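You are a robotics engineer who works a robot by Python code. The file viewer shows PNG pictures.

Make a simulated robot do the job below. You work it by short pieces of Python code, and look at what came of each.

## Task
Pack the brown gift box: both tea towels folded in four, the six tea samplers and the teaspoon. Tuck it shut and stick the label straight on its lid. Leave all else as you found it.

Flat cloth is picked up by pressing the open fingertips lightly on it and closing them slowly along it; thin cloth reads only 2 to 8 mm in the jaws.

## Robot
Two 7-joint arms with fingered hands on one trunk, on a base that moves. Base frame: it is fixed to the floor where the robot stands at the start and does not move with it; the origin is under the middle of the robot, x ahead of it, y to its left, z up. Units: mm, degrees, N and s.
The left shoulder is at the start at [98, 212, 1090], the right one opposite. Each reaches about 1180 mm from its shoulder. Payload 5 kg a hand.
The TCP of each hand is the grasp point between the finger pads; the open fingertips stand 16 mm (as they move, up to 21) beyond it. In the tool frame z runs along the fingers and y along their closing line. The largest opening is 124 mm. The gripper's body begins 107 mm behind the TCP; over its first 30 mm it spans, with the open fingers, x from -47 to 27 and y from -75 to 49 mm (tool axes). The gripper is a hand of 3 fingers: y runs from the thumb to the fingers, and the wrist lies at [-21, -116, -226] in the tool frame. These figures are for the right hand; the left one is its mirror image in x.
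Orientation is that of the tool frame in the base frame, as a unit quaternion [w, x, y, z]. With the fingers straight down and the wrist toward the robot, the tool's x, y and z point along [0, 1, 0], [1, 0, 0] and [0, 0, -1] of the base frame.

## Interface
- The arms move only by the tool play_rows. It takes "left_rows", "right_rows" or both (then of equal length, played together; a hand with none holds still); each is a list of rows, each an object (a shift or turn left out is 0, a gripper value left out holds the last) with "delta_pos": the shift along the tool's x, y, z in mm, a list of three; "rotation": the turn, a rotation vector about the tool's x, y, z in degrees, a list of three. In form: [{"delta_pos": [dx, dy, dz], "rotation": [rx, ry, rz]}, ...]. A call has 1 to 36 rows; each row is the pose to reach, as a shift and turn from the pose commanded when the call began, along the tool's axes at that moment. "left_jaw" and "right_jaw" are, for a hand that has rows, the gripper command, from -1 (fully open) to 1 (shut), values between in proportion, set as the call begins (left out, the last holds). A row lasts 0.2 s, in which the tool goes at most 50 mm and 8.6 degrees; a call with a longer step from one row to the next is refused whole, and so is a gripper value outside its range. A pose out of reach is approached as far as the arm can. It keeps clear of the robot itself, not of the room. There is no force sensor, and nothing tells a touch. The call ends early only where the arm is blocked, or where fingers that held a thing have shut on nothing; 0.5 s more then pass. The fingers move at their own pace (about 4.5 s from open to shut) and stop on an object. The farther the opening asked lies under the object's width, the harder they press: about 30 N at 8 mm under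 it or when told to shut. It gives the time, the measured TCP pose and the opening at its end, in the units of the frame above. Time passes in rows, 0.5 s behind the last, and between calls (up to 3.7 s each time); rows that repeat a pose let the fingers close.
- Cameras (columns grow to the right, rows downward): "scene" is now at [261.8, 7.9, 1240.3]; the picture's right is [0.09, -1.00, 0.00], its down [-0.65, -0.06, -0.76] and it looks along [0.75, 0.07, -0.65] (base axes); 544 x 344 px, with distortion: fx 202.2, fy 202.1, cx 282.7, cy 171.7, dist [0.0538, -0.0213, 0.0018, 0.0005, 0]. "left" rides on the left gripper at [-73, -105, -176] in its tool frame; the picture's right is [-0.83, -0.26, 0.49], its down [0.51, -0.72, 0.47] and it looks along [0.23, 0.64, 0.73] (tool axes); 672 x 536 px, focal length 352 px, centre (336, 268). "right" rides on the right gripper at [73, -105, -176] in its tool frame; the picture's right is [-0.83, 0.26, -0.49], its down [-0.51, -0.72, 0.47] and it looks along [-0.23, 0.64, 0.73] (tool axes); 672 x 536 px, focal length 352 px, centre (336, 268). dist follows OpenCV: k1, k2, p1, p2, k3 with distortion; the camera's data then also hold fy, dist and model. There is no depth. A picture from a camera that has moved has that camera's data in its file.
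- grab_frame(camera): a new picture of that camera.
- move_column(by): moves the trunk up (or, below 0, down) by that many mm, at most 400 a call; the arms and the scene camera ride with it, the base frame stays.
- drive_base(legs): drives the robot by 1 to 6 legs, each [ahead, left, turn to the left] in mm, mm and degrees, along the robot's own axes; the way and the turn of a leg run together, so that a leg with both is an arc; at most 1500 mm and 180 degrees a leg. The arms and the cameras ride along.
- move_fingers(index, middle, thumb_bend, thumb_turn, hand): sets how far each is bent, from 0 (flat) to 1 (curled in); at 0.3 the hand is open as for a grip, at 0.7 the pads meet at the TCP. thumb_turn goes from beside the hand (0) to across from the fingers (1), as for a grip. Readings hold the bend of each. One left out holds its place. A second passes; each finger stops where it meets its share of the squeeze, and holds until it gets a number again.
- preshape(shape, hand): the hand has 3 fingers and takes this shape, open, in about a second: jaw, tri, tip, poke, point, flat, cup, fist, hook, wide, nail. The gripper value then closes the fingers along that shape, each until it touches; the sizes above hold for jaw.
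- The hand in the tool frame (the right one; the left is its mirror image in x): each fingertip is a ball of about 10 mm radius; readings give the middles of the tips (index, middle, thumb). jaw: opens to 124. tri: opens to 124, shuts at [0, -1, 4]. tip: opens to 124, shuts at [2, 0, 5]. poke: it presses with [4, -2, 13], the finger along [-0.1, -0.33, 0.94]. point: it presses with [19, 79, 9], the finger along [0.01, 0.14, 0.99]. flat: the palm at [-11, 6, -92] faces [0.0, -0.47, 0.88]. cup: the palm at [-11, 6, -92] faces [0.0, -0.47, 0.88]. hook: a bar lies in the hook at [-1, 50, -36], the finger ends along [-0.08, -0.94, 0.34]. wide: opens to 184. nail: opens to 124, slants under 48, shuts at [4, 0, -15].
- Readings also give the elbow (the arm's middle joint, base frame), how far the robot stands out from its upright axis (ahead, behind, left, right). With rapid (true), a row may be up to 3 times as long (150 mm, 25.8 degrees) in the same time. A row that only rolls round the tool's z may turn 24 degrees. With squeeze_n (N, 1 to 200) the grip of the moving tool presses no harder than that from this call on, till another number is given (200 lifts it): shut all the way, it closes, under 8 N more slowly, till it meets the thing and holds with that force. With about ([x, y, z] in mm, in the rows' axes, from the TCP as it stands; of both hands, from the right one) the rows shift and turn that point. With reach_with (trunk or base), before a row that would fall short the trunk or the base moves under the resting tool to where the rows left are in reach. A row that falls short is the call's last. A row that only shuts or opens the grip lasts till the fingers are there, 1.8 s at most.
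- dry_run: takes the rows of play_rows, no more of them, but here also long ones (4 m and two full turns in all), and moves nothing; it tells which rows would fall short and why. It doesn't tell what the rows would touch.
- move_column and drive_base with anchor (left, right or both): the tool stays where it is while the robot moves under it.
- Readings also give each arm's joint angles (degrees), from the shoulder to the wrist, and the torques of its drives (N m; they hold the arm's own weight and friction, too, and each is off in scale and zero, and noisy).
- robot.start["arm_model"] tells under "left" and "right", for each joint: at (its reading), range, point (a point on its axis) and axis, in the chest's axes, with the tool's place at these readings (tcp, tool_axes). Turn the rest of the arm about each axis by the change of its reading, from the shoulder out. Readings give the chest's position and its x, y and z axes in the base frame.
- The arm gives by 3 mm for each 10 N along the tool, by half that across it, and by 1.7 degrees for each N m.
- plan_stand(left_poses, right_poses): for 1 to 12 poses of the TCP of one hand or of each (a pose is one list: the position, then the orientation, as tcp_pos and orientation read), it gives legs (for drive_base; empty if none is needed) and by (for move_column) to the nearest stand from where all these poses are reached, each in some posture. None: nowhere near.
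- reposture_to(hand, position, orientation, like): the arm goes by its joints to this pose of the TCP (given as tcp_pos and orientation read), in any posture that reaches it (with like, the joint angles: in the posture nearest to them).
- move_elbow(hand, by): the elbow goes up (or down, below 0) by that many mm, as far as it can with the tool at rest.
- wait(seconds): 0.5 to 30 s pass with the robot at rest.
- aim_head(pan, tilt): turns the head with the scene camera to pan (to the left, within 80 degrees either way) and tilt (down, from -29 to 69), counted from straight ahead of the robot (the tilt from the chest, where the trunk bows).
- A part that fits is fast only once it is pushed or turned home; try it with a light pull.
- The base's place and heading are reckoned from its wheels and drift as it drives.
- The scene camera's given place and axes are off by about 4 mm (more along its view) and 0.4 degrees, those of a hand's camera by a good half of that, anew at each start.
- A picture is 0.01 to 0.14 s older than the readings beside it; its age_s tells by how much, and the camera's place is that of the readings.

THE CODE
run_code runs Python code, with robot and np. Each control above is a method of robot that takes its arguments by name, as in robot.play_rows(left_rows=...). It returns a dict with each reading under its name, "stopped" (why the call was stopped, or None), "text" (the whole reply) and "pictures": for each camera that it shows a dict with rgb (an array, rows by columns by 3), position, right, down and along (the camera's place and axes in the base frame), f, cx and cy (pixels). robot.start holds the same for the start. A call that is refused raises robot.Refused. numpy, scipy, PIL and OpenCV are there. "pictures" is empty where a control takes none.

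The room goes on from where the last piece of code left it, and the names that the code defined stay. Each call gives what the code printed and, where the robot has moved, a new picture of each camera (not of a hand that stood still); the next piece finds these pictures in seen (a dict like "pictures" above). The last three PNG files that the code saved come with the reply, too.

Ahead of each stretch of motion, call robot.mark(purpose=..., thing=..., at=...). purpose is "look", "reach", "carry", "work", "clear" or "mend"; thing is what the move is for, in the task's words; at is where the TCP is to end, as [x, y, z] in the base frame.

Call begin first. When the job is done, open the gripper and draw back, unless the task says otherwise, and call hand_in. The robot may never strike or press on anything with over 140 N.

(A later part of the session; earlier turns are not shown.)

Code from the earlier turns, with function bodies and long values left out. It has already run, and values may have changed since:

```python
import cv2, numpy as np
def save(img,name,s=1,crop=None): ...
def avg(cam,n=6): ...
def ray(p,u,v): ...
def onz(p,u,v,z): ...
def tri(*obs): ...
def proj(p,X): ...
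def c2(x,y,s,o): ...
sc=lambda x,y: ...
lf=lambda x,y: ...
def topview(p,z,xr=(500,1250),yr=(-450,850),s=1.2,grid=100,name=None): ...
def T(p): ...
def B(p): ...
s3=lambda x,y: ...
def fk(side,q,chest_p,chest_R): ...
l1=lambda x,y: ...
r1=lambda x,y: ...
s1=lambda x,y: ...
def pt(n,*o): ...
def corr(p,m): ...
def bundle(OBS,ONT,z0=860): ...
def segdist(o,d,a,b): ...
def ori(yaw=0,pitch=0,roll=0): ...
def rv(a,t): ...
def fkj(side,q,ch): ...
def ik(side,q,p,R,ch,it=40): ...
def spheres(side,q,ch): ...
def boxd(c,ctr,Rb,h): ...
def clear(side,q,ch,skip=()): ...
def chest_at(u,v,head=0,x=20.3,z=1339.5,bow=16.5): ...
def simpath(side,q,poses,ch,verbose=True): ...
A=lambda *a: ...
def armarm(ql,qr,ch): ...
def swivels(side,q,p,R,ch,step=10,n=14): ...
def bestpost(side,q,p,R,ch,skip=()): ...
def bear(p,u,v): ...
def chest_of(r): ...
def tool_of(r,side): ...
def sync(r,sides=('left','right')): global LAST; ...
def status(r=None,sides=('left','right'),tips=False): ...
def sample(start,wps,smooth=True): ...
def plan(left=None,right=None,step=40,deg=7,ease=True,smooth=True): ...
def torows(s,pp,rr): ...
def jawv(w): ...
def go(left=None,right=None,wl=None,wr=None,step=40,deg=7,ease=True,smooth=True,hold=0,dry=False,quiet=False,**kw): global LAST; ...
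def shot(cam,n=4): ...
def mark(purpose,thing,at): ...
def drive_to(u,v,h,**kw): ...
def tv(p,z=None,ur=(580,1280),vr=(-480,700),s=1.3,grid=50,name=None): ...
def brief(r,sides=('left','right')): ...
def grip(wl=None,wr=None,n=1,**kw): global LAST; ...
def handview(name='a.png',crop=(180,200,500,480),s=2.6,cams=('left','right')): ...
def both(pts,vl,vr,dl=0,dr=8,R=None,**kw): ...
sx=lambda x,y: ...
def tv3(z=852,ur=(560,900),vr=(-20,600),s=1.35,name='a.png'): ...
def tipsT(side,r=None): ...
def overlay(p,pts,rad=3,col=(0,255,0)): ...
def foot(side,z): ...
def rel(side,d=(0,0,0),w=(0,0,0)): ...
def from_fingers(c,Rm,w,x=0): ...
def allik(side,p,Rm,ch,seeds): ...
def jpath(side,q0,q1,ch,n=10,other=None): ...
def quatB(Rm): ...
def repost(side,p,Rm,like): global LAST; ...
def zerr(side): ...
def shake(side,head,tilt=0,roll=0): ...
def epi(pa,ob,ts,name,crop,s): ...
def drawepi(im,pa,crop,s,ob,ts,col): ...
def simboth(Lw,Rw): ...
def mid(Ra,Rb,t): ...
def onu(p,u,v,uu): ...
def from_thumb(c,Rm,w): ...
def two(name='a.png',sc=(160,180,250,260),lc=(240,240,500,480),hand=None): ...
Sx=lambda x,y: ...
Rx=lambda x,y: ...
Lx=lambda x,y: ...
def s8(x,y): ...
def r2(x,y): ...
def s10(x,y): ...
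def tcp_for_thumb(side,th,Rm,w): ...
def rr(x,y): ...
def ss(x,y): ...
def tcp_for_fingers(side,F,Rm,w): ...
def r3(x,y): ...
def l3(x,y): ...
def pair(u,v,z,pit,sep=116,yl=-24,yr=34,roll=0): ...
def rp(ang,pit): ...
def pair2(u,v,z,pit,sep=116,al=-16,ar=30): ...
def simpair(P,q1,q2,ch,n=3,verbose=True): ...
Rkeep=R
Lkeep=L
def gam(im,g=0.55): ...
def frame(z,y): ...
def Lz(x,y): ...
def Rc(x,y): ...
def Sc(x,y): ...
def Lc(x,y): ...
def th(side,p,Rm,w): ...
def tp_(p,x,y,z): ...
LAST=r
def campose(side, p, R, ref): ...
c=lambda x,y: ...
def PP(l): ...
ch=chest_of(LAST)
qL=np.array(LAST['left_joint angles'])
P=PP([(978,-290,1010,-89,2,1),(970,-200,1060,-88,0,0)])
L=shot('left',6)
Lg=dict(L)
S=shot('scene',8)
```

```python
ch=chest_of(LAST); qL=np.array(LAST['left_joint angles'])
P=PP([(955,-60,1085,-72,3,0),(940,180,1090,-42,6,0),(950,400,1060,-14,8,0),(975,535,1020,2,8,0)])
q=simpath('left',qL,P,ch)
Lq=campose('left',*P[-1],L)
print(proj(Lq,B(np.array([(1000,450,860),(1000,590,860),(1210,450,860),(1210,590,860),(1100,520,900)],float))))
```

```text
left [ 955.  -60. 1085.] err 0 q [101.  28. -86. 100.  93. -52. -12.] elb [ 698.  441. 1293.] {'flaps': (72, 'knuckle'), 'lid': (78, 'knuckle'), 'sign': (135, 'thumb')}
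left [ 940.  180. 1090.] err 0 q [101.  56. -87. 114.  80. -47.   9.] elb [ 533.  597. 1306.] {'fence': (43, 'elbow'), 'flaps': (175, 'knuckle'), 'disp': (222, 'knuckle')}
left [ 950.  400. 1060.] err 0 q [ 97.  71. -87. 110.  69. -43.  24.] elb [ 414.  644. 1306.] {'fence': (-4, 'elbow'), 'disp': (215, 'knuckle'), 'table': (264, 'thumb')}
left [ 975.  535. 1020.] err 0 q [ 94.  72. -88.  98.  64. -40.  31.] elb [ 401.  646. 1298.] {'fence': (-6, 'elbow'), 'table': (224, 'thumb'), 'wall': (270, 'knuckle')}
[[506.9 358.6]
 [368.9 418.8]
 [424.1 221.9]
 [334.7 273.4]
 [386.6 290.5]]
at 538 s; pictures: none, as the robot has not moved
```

```python
q1=simpath('left',qL,PP([(955,-50,1095,-72,3,0)]),ch)
tgt=PP([(975,535,1020,0,8,0)])[0]
for x in swivels('left',q,*tgt,ch):
    print(np.round(x),np.round(fkj('left',x,ch)[2][3]),clear('left',x,ch))
```

```text
left [ 955.  -50. 1095.] err 0 q [101.  29. -86. 100.  94. -53. -13.] elb [ 694.  448. 1297.] {'flaps': (73, 'knuckle'), 'lid': (82, 'knuckle'), 'sign': (141, 'thumb')}
[ 94.  72. -88.  98.  66. -39.  27.] [ 401.  646. 1299.] {'fence': (-6, 'elbow'), 'table': (224, 'thumb'), 'wall': (270, 'knuckle')}
[ 88.  72. -80.  98.  66. -41.  25.] [ 399.  645. 1284.] {'fence': (-5, 'elbow'), 'table': (224, 'thumb'), 'wall': (270, 'knuckle')}
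[ 82.  72. -73.  98.  65. -43.  24.] [ 397.  644. 1270.] {'fence': (-4, 'elbow'), 'table': (224, 'thumb'), 'wall': (270, 'knuckle')}
[ 76.  71. -65.  98.  64. -45.  23.] [ 395.  642. 1254.] {'fence': (-2, 'elbow'), 'table': (224, 'thumb'), 'wall': (270, 'knuckle')}
[ 71.  70. -58.  98.  63. -47.  21.] [ 394.  639. 1237.] {'fence': (1, 'elbow'), 'table': (224, 'thumb'), 'wall': (270, 'knuckle')}
[ 65.  69. -50.  98.  62. -49.  20.] [ 393.  635. 1219.] {'fence': (5, 'elbow'), 'table': (224, 'thumb'), 'wall': (270, 'knuckle')}
[ 60.  67. -43.  98.  61. -52.  18.] [ 393.  629. 1198.] {'fence': (11, 'elbow'), 'table': (224, 'thumb'), 'wall': (270, 'knuckle')}
[ 55.  64. -35.  98.  60. -55.  16.] [ 394.  621. 1175.] {'fence': (19, 'elbow'), 'table': (224, 'thumb'), 'wall': (270, 'knuckle')}
[ 51.  61. -28.  98.  58. -58.  13.] [ 396.  610. 1149.] {'fence': (30, 'elbow'), 'table': (224, 'thumb'), 'wall': (270, 'knuckle')}
[ 47.  57. -21.  98.  56. -62.  10.] [ 401.  596. 1120.] {'fence': (44, 'elbow'), 'table': (224, 'thumb'), 'wall': (270, 'knuckle')}
[ 45.  53. -15.  98.  53. -66.   7.] [ 408.  577. 1091.] {'fence': (63, 'elbow'), 'table': (221, 'fore'), 'wall': (270, 'knuckle')}
[ 43.  48.  -9.  98.  50. -70.   4.] [ 418.  555. 1062.] {'fence': (83, 'fore'), 'table': (195, 'fore'), 'wall': (270, 'knuckle')}
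[ 42.  43.  -4.  98.  47. -74.  -0.] [ 431.  529. 1034.] {'fence': (95, 'fore'), 'table': (169, 'fore'), 'wall': (270, 'knuckle')}
[ 42.  38.   2.  98.  43. -78.  -4.] [ 447.  500. 1010.] {'fence': (107, 'fore'), 'table': (140, 'elbow'), 'wall': (270, 'knuckle')}
[ 43.  32.   6.  98.  40. -82.  -9.] [465. 469. 990.] {'table': (113, 'elbow'), 'fence': (118, 'fore'), 'wall': (270, 'knuckle')}
[101.  72. -96.  98.  67. -37.  28.] [ 404.  646. 1313.] {'fence': (-6, 'elbow'), 'table': (224, 'thumb'), 'wall': (270, 'knuckle')}
[ 107.   72. -103.   98.   67.  -35.   29.] [ 407.  646. 1327.] {'fence': (-6, 'elbow'), 'table': (224, 'thumb'), 'wall': (270, 'knuckle')}
[ 113.   71. -111.   98.   68.  -33.   31.] [ 410.  645. 1342.] {'fence': (-5, 'elbow'), 'table': (224, 'thumb'), 'wall': (270, 'knuckle')}
[ 118.   71. -118.   98.   68.  -31.   32.] [ 415.  644. 1358.] {'fence': (-4, 'elbow'), 'table': (224, 'thumb'), 'wall': (270, 'knuckle')}
[ 124.   69. -126.   98.   69.  -29.   34.] [ 420.  641. 1374.] {'fence': (-1, 'elbow'), 'table': (224, 'thumb'), 'wall': (270, 'knuckle')}
[ 130.   68. -133.   98.   69.  -26.   36.] [ 426.  638. 1393.] {'fence': (2, 'elbow'), 'table': (224, 'thumb'), 'wall': (270, 'knuckle')}
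[ 135.   66. -141.   98.   69.  -23.   39.] [ 434.  632. 1413.] {'fence': (8, 'elbow'), 'table': (224, 'thumb'), 'wall': (270, 'knuckle')}
[ 138.   64. -146.   98.   69.  -21.   41.] [ 441.  627. 1430.] {'fence': (13, 'elbow'), 'table': (224, 'thumb'), 'wall': (270, 'knuckle')}
at 538 s; pictures: none, as the robot has not moved
```

```python
qT,e=ik('left',np.array([47,57,-21,98,56,-62,10.]),*tgt,ch); jpath('left',q1,qT,ch)
```

```text
0.0 [ 955.  -50. 1095.] [ 694.  448. 1297.] {'flaps': (73, 'knuckle'), 'lid': (82, 'knuckle'), 'sign': (141, 'thumb')} (426, 'knuckle', 'knuckle')
0.1 [ 975.  -21. 1096.] [ 675.  467. 1263.] {'flaps': (52, 'knuckle'), 'lid': (82, 'knuckle'), 'sign': (164, 'thumb')} (447, 'cam', 'knuckle')
0.2 [ 994.   16. 1094.] [ 653.  485. 1231.] {'flaps': (32, 'knuckle'), 'lid': (103, 'knuckle'), 'fence': (155, 'elbow')} (468, 'cam', 'knuckle')
0.3 [1011.   63. 1088.] [ 628.  501. 1202.] {'flaps': (43, 'knuckle'), 'fence': (139, 'elbow'), 'lid': (144, 'knuckle')} (491, 'cam', 'knuckle')
0.4 [1025.  117. 1079.] [ 599.  518. 1177.] {'flaps': (90, 'knuckle'), 'fence': (122, 'elbow'), 'lid': (198, 'knuckle')} (502, 'upper', 'knuckle')
0.5 [1033.  178. 1067.] [ 569.  533. 1156.] {'fence': (107, 'elbow'), 'flaps': (151, 'knuckle'), 'disp': (188, 'thumb')} (505, 'upper', 'knuckle')
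0.6 [1035.  244. 1054.] [ 536.  547. 1139.] {'fence': (93, 'elbow'), 'disp': (177, 'thumb'), 'wall': (209, 'knuckle')} (508, 'upper', 'knuckle')
0.7 [1031.  315. 1041.] [ 502.  560. 1127.] {'fence': (80, 'elbow'), 'disp': (166, 'knuckle'), 'table': (211, 'elbow')} (513, 'upper', 'knuckle')
0.8 [1019.  388. 1030.] [ 468.  573. 1120.] {'fence': (67, 'elbow'), 'disp': (178, 'knuckle'), 'table': (217, 'elbow')} (518, 'upper', 'knuckle')
0.9 [1000.  462. 1023.] [ 434.  584. 1117.] {'fence': (56, 'elbow'), 'disp': (215, 'knuckle'), 'table': (226, 'thumb')} (524, 'upper', 'knuckle')
1.0 [ 975.  535. 1020.] [ 401.  595. 1119.] {'fence': (45, 'elbow'), 'table': (224, 'thumb'), 'wall': (270, 'knuckle')} (530, 'upper', 'knuckle')
at 538 s; pictures: none, as the robot has not moved
```

```python
mark('reach','green tea towel',tgt[0])
go(left=PP([(955,-90,1085,-78,2,0),(925,30,1090,-62,4,0)]),step=45,deg=7)
repost('left',*tgt,qT)
L=shot('left',6); S=shot('scene',6); Lheap=L
save(L['rgb'],'l.png',2); save(L['rgb'],'l2.png',5,crop=(310,190,560,440))
```

```text
t 540.0 stopped None base [296.9, 21.0, 20.6] chest [ 313.8  -33.5 1339.1]
left tcp [ 925.8   30.  1090.1] err [0.8 0.  0.1] [ 0.1 -0.1 -0.2] w 41.3 elb [ 632.7  521.4 1299. ] q [101.  41. -86. 110.  88. -50.  -2.] {'flaps': (101, 'knuckle'), 'fence': (118, 'elbow'), 'sign': (140, 'knuckle')}
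t 543.8 stopped None base [296.9, 21.0, 20.6] chest [ 313.6  -33.2 1339.9]
left tcp [ 975.8  534.5 1020.4] err [ 0.8 -0.5  0.4] [-0.1 -0.1 -0.1] w 41.3 elb [ 402.6  593.8 1116.2] q [ 47.  57. -20.  98.  56. -62.  10.] {'fence': (46, 'elbow'), 'wall': (269, 'knuckle'), 'disp': (271, 'knuckle')}
at 544 s; pictures: scene, left, l.png, l2.png
```

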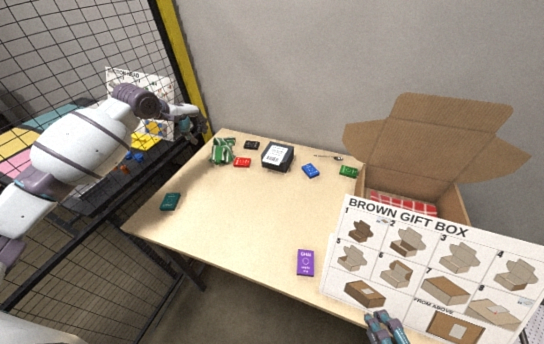

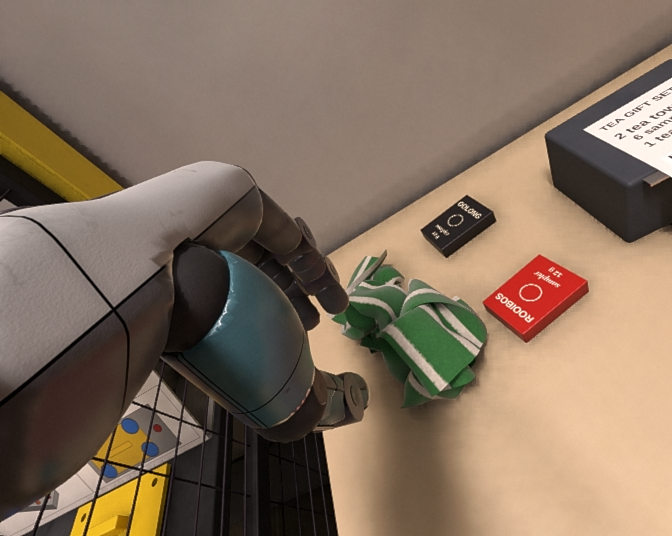

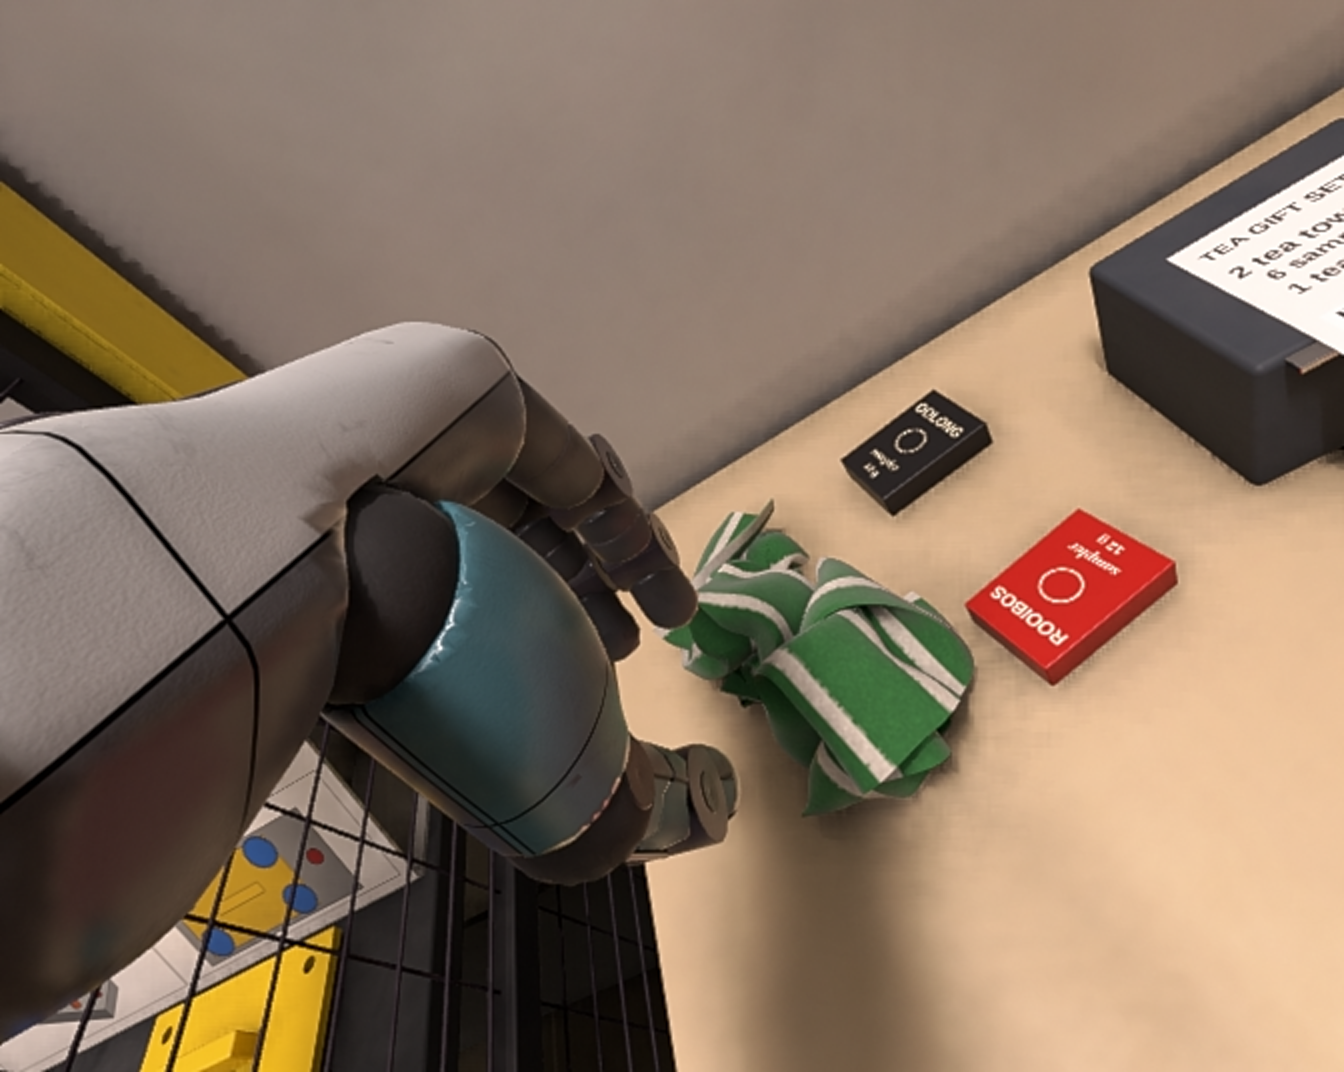

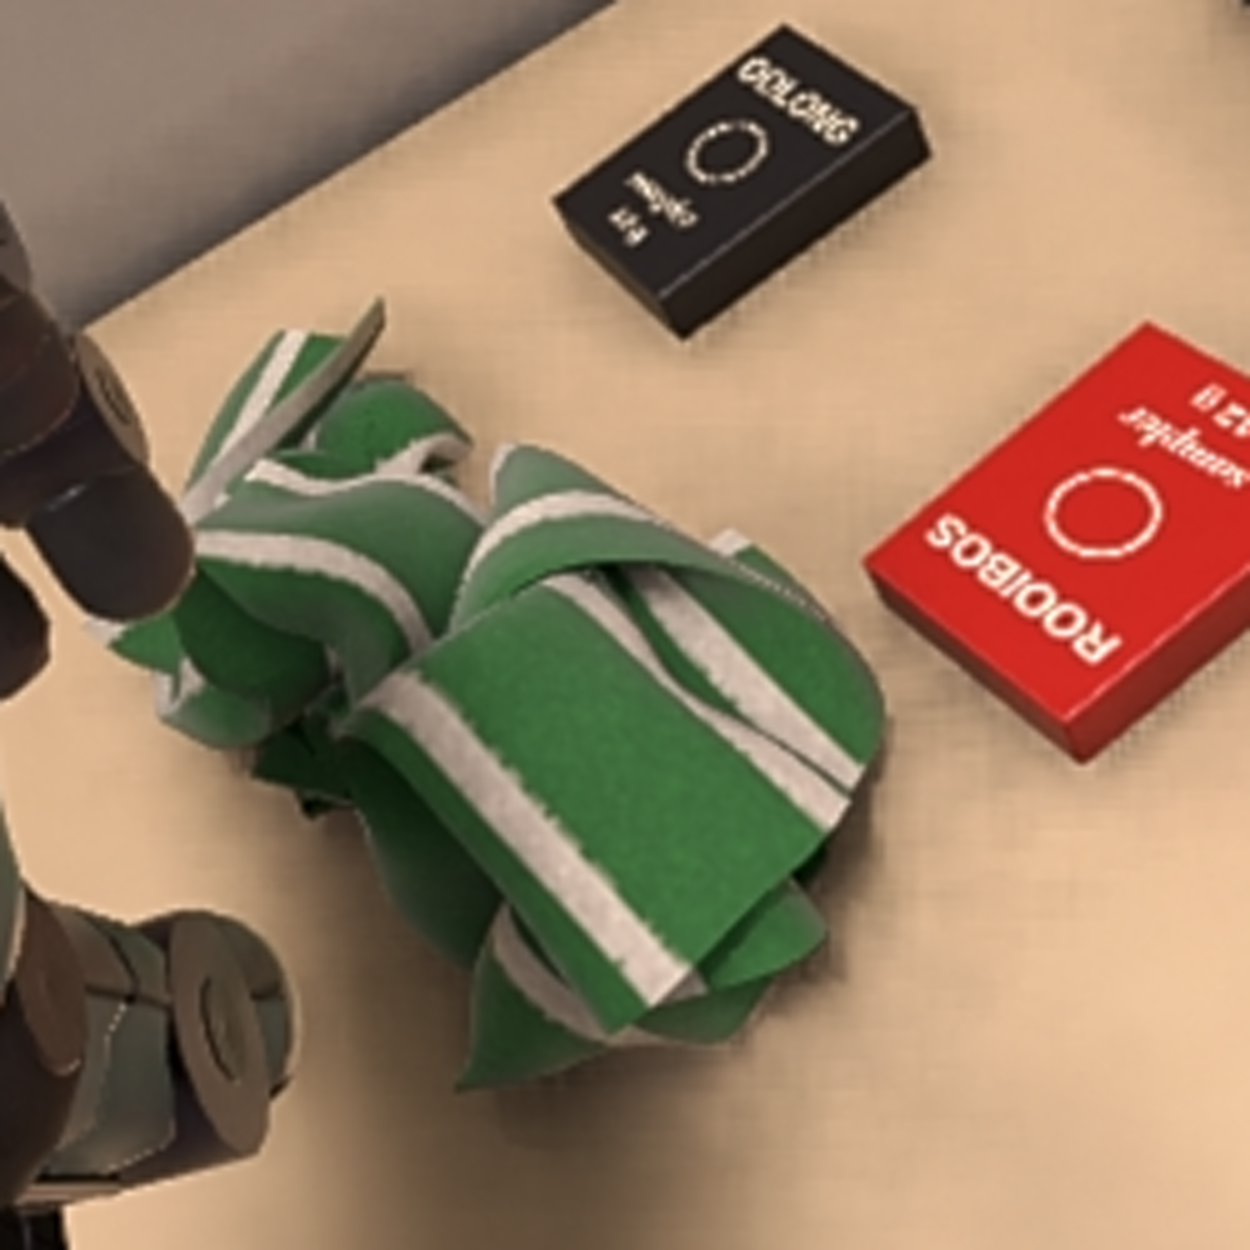

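```python
save(Rkeep['rgb'],'r.png',8,crop=(110,10,230,160)); save(Lkeep['rgb'],'l.png',8,crop=(35,120,155,215)); save(S['rgb'],'s.png',20,crop=(200,130,250,175))
c=lambda x,y:(310+x/5,190+y/5)
for n,(x,y) in dict(nearleft=(458,1090),top=(612,1030),far=(380,297),right=(730,532),left=(90,625)).items():
    print(n,[tp_(L,*c(x,y),z) for z in (852,875,900)])
```

```text
nearleft [array([1003.,  556.,  852.]), array([992., 550., 875.]), array([980., 543., 900.])]
top [array([1000.,  524.,  852.]), array([990., 520., 875.]), array([978., 515., 900.])]
far [array([1210.,  503.,  852.]), array([1185.,  500.,  875.]), array([1157.,  497.,  900.])]
right [array([1087.,  457.,  852.]), array([1070.,  458.,  875.]), array([1052.,  458.,  900.])]
left [array([1158.,  610.,  852.]), array([1136.,  599.,  875.]), array([1113.,  588.,  900.])]
at 544 s; pictures: r.png, l.png, s.png
```

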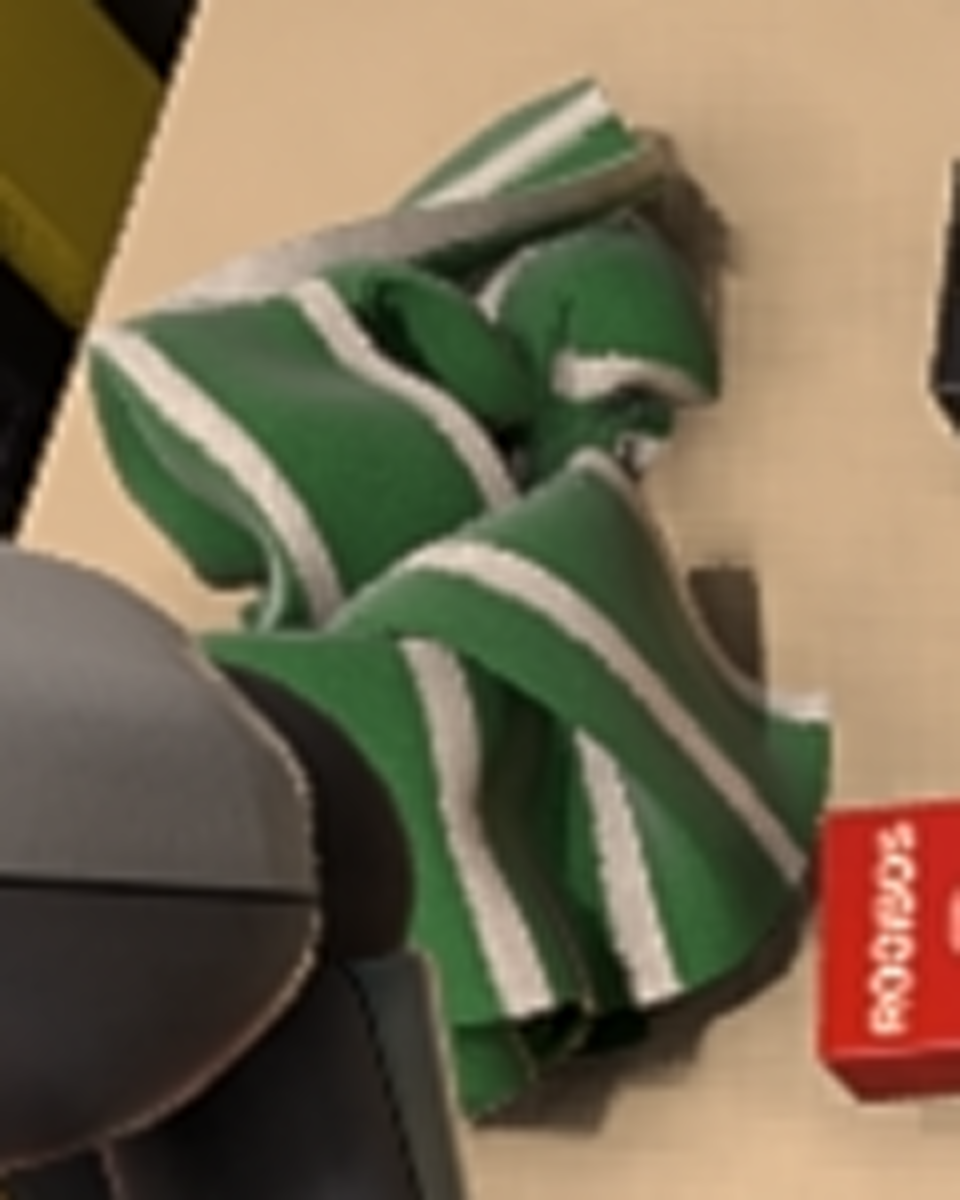

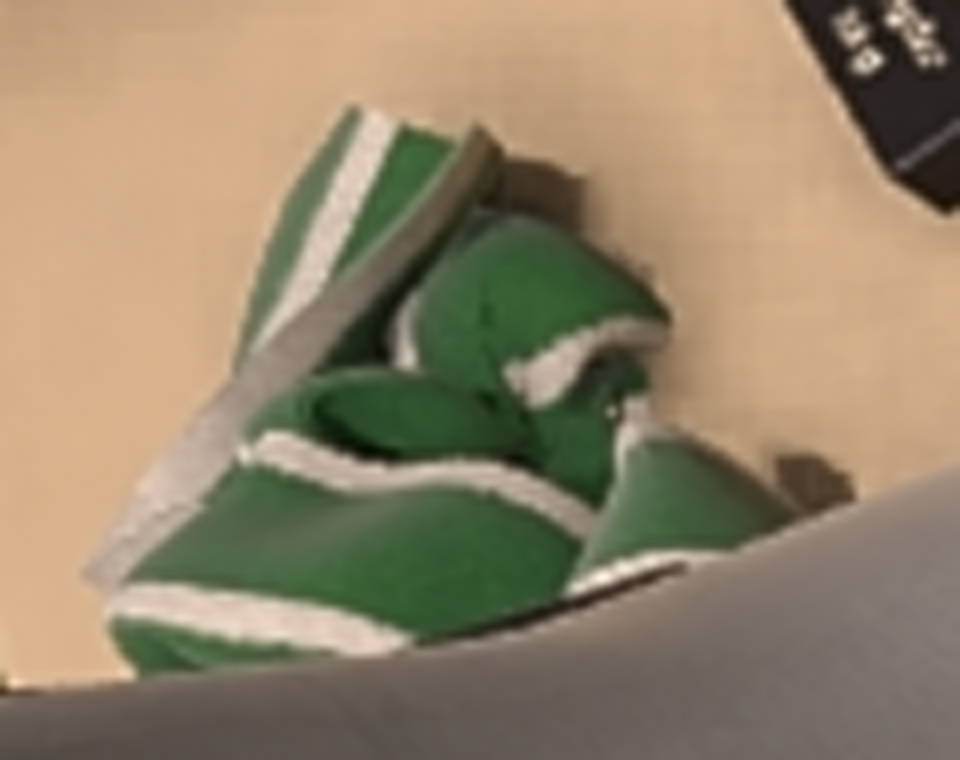

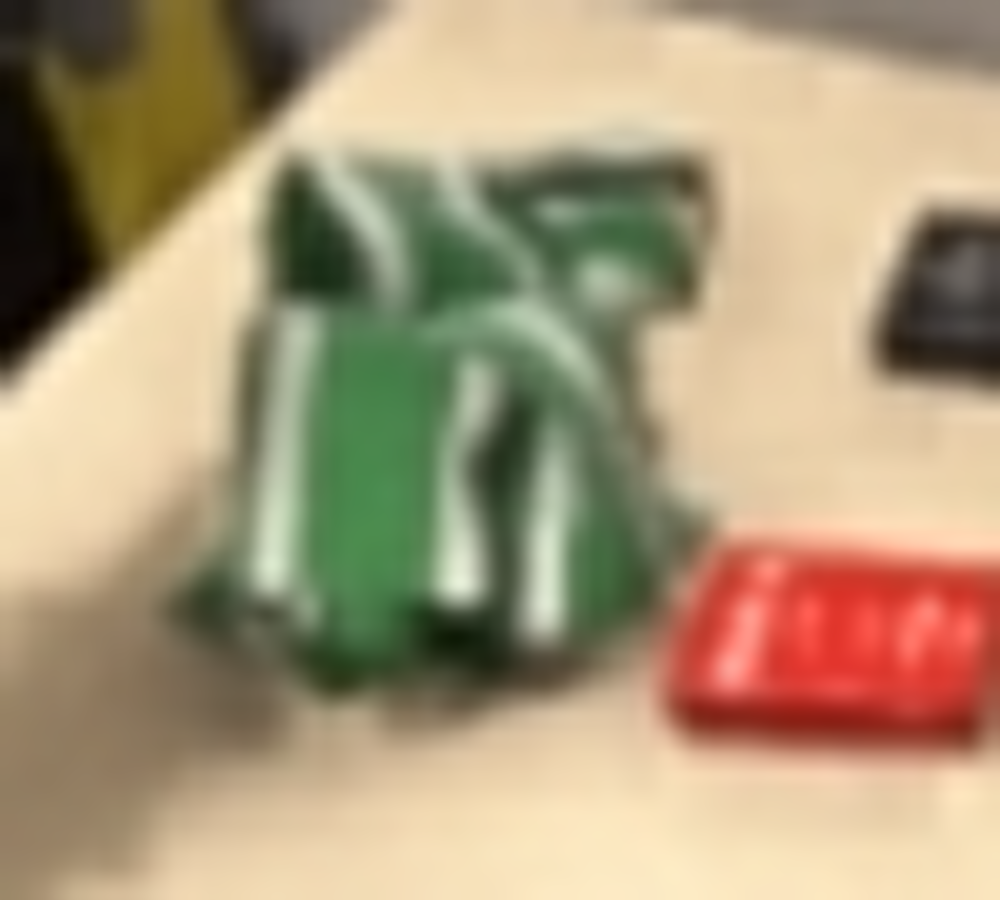

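```python
s_=lambda x,y:(200+x/20,130+y/20); r_=lambda x,y:(110+x/8,10+y/8)
pt('B',(L,*c(458,1090)),(S,*s_(168,608)))
pt('stripe end top',(L,*c(672,990)),(S,*s_(268,592)))
pt('stripe2 end',(L,*c(835,815)),(S,*s_(462,598)),(Rkeep,*r_(528,1012)))
pt('stripe3 end',(L,*c(858,778)),(S,*s_(545,640)),(Rkeep,*r_(660,992)))
pt('A',(L,*c(728,532)),(S,*s_(708,512)),(Rkeep,*r_(828,692)))
pt('far',(L,*c(380,297)),(Rkeep,*r_(655,135)),(Lkeep,35+478/8,120+122/8))
pt('roo corner',(L,*c(865,565)),(Rkeep,*r_(825,815)),(S,*s_(725,540)))
pt('roo corner2',(L,*c(1068,725)),(Rkeep,*r_(822,1055)),(S,*s_(675,690)))
pt('ridge top',(L,*c(390,690)),(S,*s_(298,312)))
print(tp_(L,*c(865,565),868),tp_(S,*s_(725,540),868))
save(gam(L['rgb'],0.6),'l2.png',12,crop=(375,350,485,425))
```

```text
B [999.  552.4 863. ] [1.6, 1.6]
stripe end top [980.9 503.5 898.7] [0.4, 0.4]
stripe2 end [1003.1  468.2  886.7] [1.8, 2.8, 2.7]
stripe3 end [1020.9  462.1  861.3] [2.1, 3.1, 3.3]
A [1094.5  459.2  843.4] [2.0, 6.2, 5.1]
far [1180.1  499.4  877.4] [1.4, 5.4, 6.6]
roo corner [1061.   438.4  863.1] [3.3, 2.9, 3.5]
roo corner2 [1013.5  425.7  862. ] [3.2, 3.2, 2.7]
ridge top [1034.7  521.1  931.7] [0.8, 0.8]
[1054.  439.  868.] [1060.  439.  868.]
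at 544 s; pictures: l2.png
```

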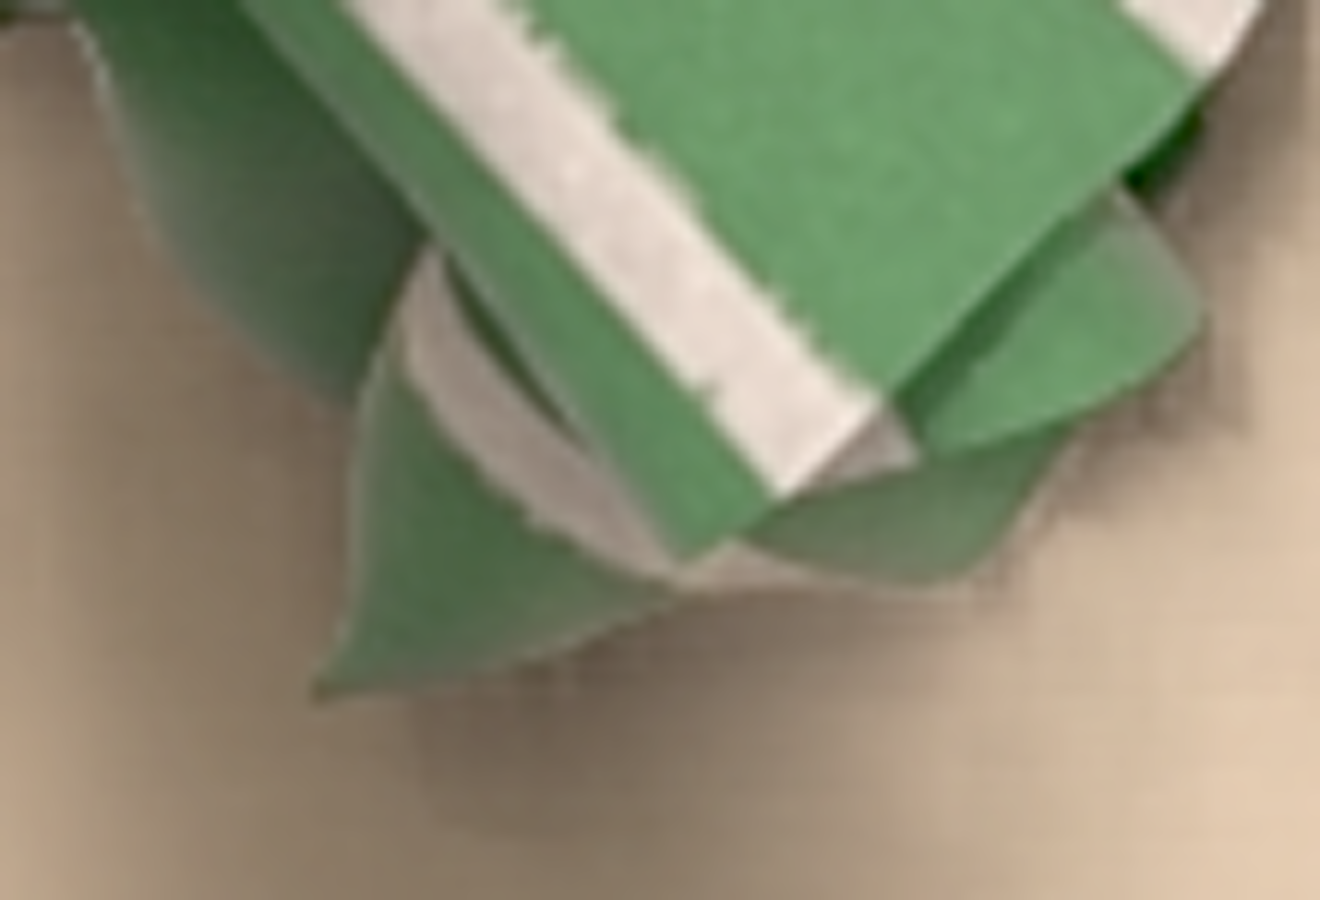

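```python
ch=chest_of(LAST); qL=np.array(LAST['left_joint angles'])
P=PP([(985,548,960,8,6,0),(992,553,915,14,4,0)])
q=simpath('left',qL,P,ch)
mark('reach','green tea towel corner',(1000,545,866))
go(left=P,step=25)
L=shot('left',6); print(tipsT('left'))
save(gam(L['rgb'],0.6),'l2.png',5,crop=(290,220,540,450))
```

```text
left [985. 548. 960.] err 0 q [ 46.  54. -22.  94.  47. -61.  18.] elb [ 409.  578. 1092.] {'fence': (62, 'elbow'), 'table': (165, 'knuckle'), 'disp': (251, 'knuckle')}
left [992. 553. 915.] err 0 q [ 45.  50. -24.  91.  40. -62.  23.] elb [ 421.  562. 1073.] {'fence': (78, 'elbow'), 'table': (120, 'knuckle'), 'disp': (228, 'cam')}
t 545.4 stopped None base [296.9, 21.0, 20.6] chest [ 313.4  -33.  1339.9]
left tcp [992.3 552.2 914.9] err [ 0.3 -0.8 -0.1] [ 0.   0.1 -0.1] w 41.3 elb [ 421.4  561.  1071.1] q [ 45.  50. -23.  91.  40. -62.  23.] {'fence': (79, 'elbow'), 'disp': (228, 'cam'), 'wall': (248, 'knuckle')}
[[1024.4  551.8  911.7]
 [1018.   573.8  913.2]
 [ 963.   544.6  909.5]]
at 545 s; pictures: scene, left, l2.png
```

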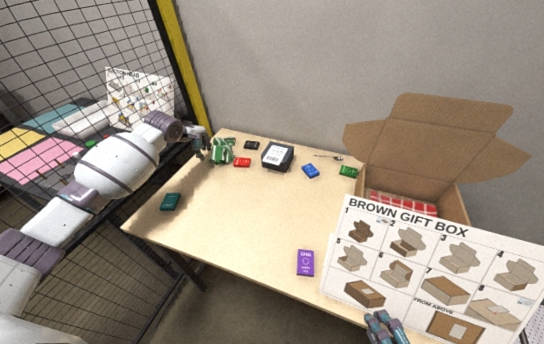

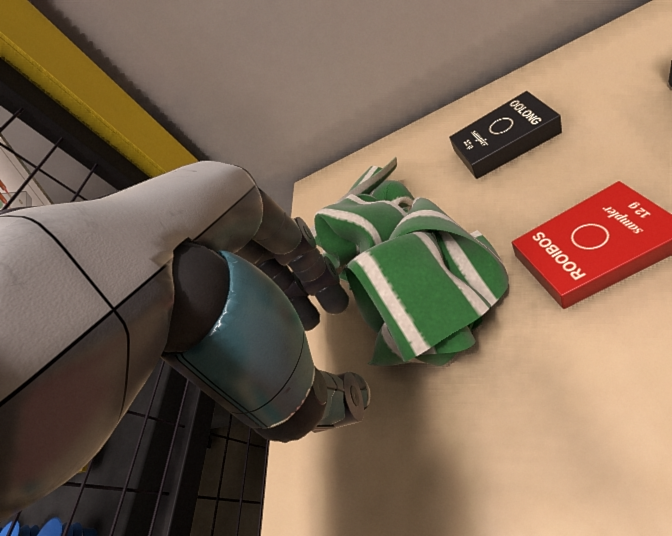

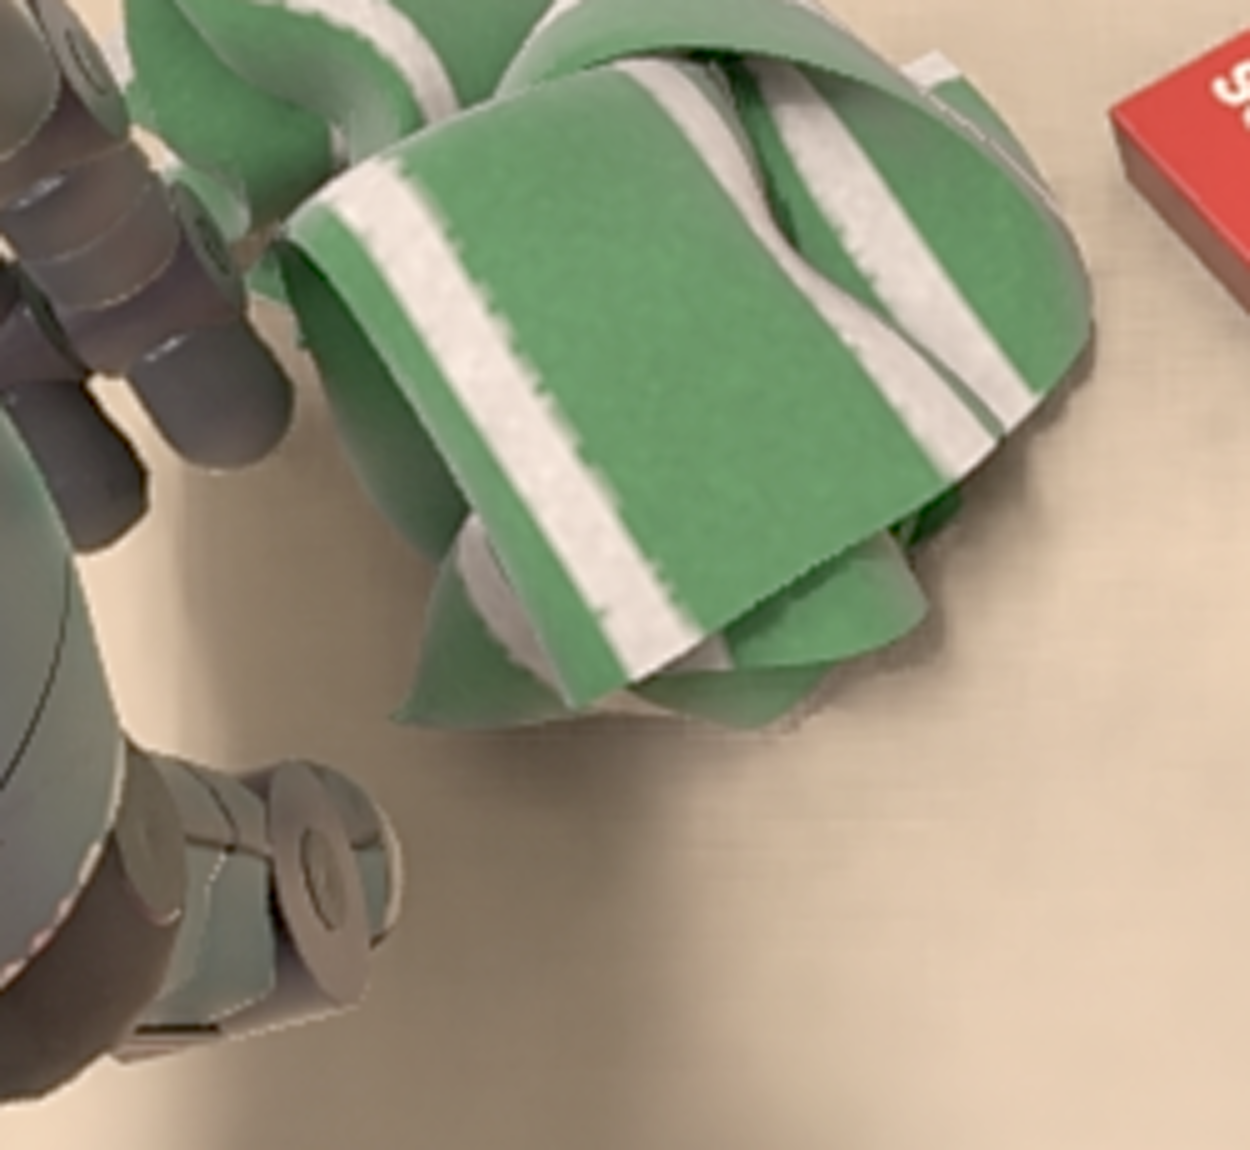

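```python
c2=lambda x,y:(290+x/5,220+y/5)
pt('B',(Lheap,*c(458,1090)),(L,*c2(390,718)),(S,*s_(168,608)))
pt('B LL',(Lheap,*c(458,1090)),(L,*c2(390,718)))
pt('longedge stripe',(Lheap,*c(505,908)),(L,*c2(470,515)))
pt('topflap corner',(Lheap,*c(612,1030)),(L,*c2(578,708)))
pt('hem low',(Lheap,*c(735,1043)),(L,*c2(765,728)))
pt('ridge left',(Lheap,*c(340,730)),(L,*c2(282,238)))
for x,y in [(440,560),(380,500),(330,400)]: print('skirt',tp_(L,*c2(x,y),855),tp_(L,*c2(x,y),865))
```

```text
B [999.4 553.5 862.6] [1.6, 1.6, 2.1]
B LL [994.3 550.7 872. ] [1.0, 1.0]
longedge stripe [1000.8  521.9  908.4] [0.0, 0.0]
topflap corner [978.  514.8 900.7] [0.1, 0.1]
hem low [985.1 503.2 862.8] [1.1, 1.1]
ridge left [1029.4  531.5  934.2] [0.2, 0.2]
skirt [1026.  548.  855.] [1020.  544.  865.]
skirt [1039.  557.  855.] [1033.  553.  865.]
skirt [1061.  565.  855.] [1054.  560.  865.]
at 545 s; pictures: none, as the robot has not moved
```

```python
ch=chest_of(LAST); qL=np.array(LAST['left_joint angles'])
P=PP([(996,558,888,15,2,-8),(996,552,875,15,0,-11),(995,537,874,15,0,-11)])
q=simpath('left',qL,P,ch)
go(left=P,wl=30,step=10,deg=4)
L=shot('left',6); print(tipsT('left'))
save(gam(L['rgb'],0.6),'l2.png',5,crop=(270,240,500,450))
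```

```text
left [996. 558. 888.] err 0 q [ 44.  49. -21.  85.  49. -59.  19.] elb [ 423.  555. 1063.] {'fence': (71, 'fore'), 'table': (90, 'knuckle'), 'disp': (237, 'cam')}
left [996. 552. 875.] err 0 q [ 45.  48. -21.  83.  52. -59.  18.] elb [ 427.  551. 1059.] {'fence': (69, 'fore'), 'table': (75, 'knuckle'), 'disp': (235, 'cam')}
left [995. 537. 874.] err 0 q [ 44.  48. -22.  84.  51. -59.  20.] elb [ 425.  548. 1055.] {'table': (75, 'knuckle'), 'fence': (79, 'fore'), 'disp': (225, 'cam')}
t 547.2 stopped None base [296.9, 21.0, 20.6] chest [ 313.8  -33.1 1339.9]
left tcp [995.2 536.1 873.8] err [ 0.2 -0.9 -0.2] [ 0.3 -0.1 -0.2] w 28.8 elb [ 425.6  547.2 1054. ] q [ 44.  48. -21.  85.  50. -59.  20.] {'fence': (80, 'fore'), 'disp': (224, 'cam'), 'wall': (244, 'knuckle')}
[[1019.9  533.3  870.3]
 [1015.1  555.9  866.4]
 [ 969.7  529.4  869.5]]
at 547 s; pictures: scene, left, l2.png
```

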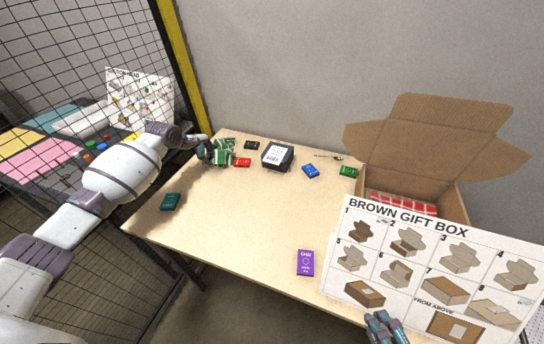

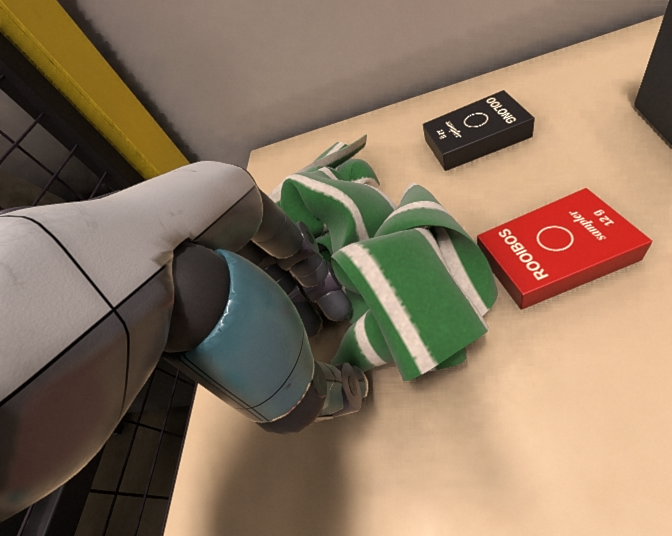

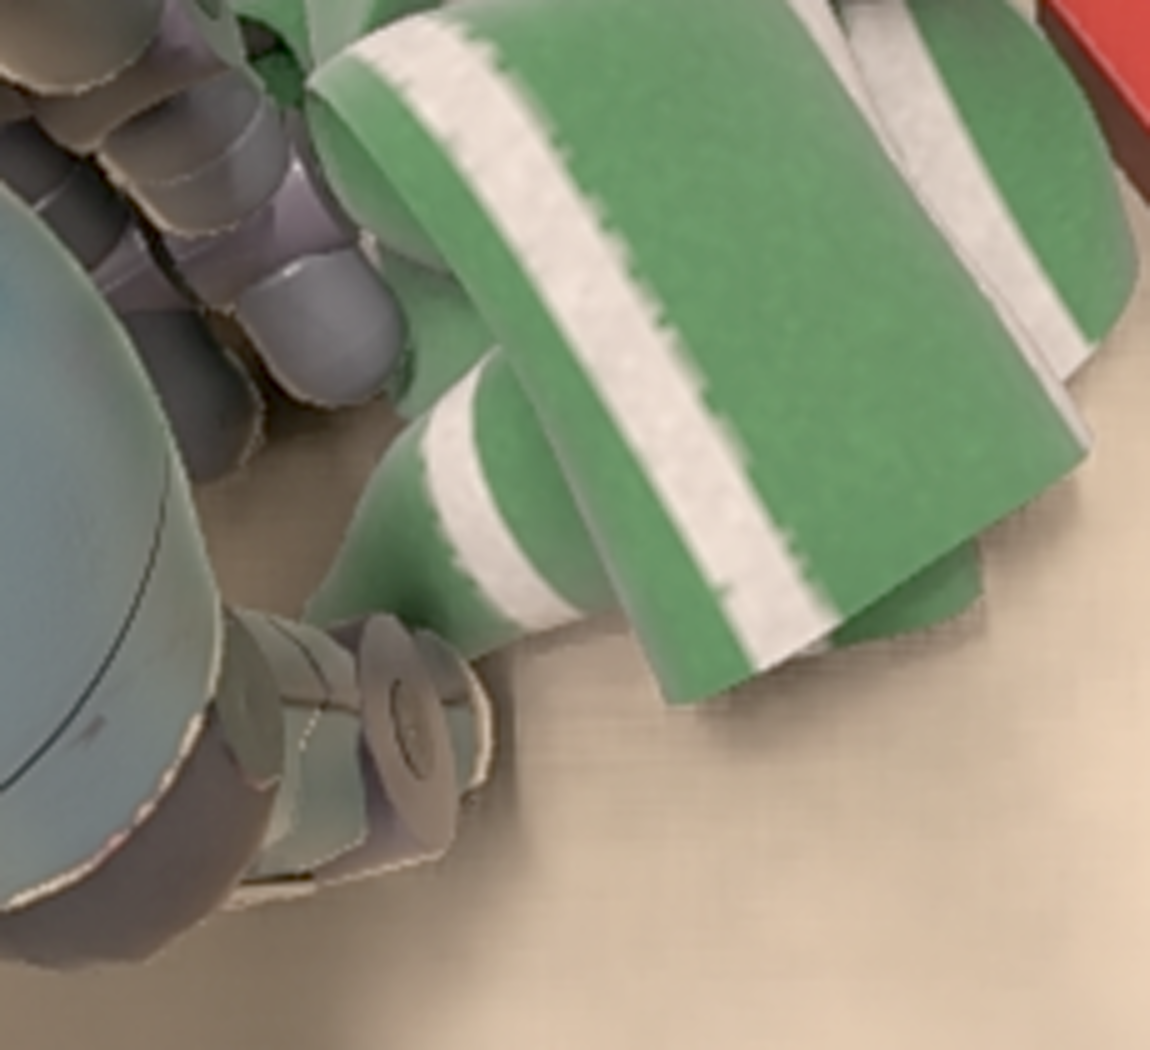

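```python
go(left=PP([(990,535,873,15,0,-11)]),wl=0,step=1.2,ease=False,hold=2)
print(tipsT('left'))
mark('carry','green tea towel: lift it by a corner',(850,400,1400))
go(left=PP([(980,541,885,13,0,-10),(965,540,930,8,2,-6)]),step=20)
L=shot('left',6); print(tipsT('left'))
save(gam(L['rgb'],0.6),'l2.png',5,crop=(270,240,500,450))
```

```text
t 549.2 stopped None base [296.9, 21.0, 20.6] chest [ 313.5  -33.2 1339.9]
left tcp [990.8 534.6 873. ] err [ 0.8 -0.4  0. ] [ 0.2 -0.2 -0.1] w 0.0 elb [ 420.8  547.9 1053.9] q [ 43.  48. -21.  85.  50. -59.  20.] {'fence': (80, 'fore'), 'disp': (225, 'cam'), 'wall': (249, 'knuckle')}
[[999.1 527.3 869.5]
 [985.6 548.3 867.2]
 [982.  532.  869.3]]
t 550.8 stopped None base [296.9, 21.0, 20.6] chest [ 313.5  -33.2 1339.8]
left tcp [965.3 539.  930.7] err [ 0.3 -1.   0.7] [-0.  -0.   0.1] w 0.0 elb [ 398.8  575.  1083.2] q [ 43.  53. -20.  92.  53. -62.  16.] {'fence': (65, 'elbow'), 'disp': (243, 'knuckle'), 'wall': (273, 'knuckle')}
[[972.9 530.  926. ]
 [959.1 552.8 928.1]
 [958.2 538.5 927.8]]
at 551 s; pictures: scene, left, l2.png
```

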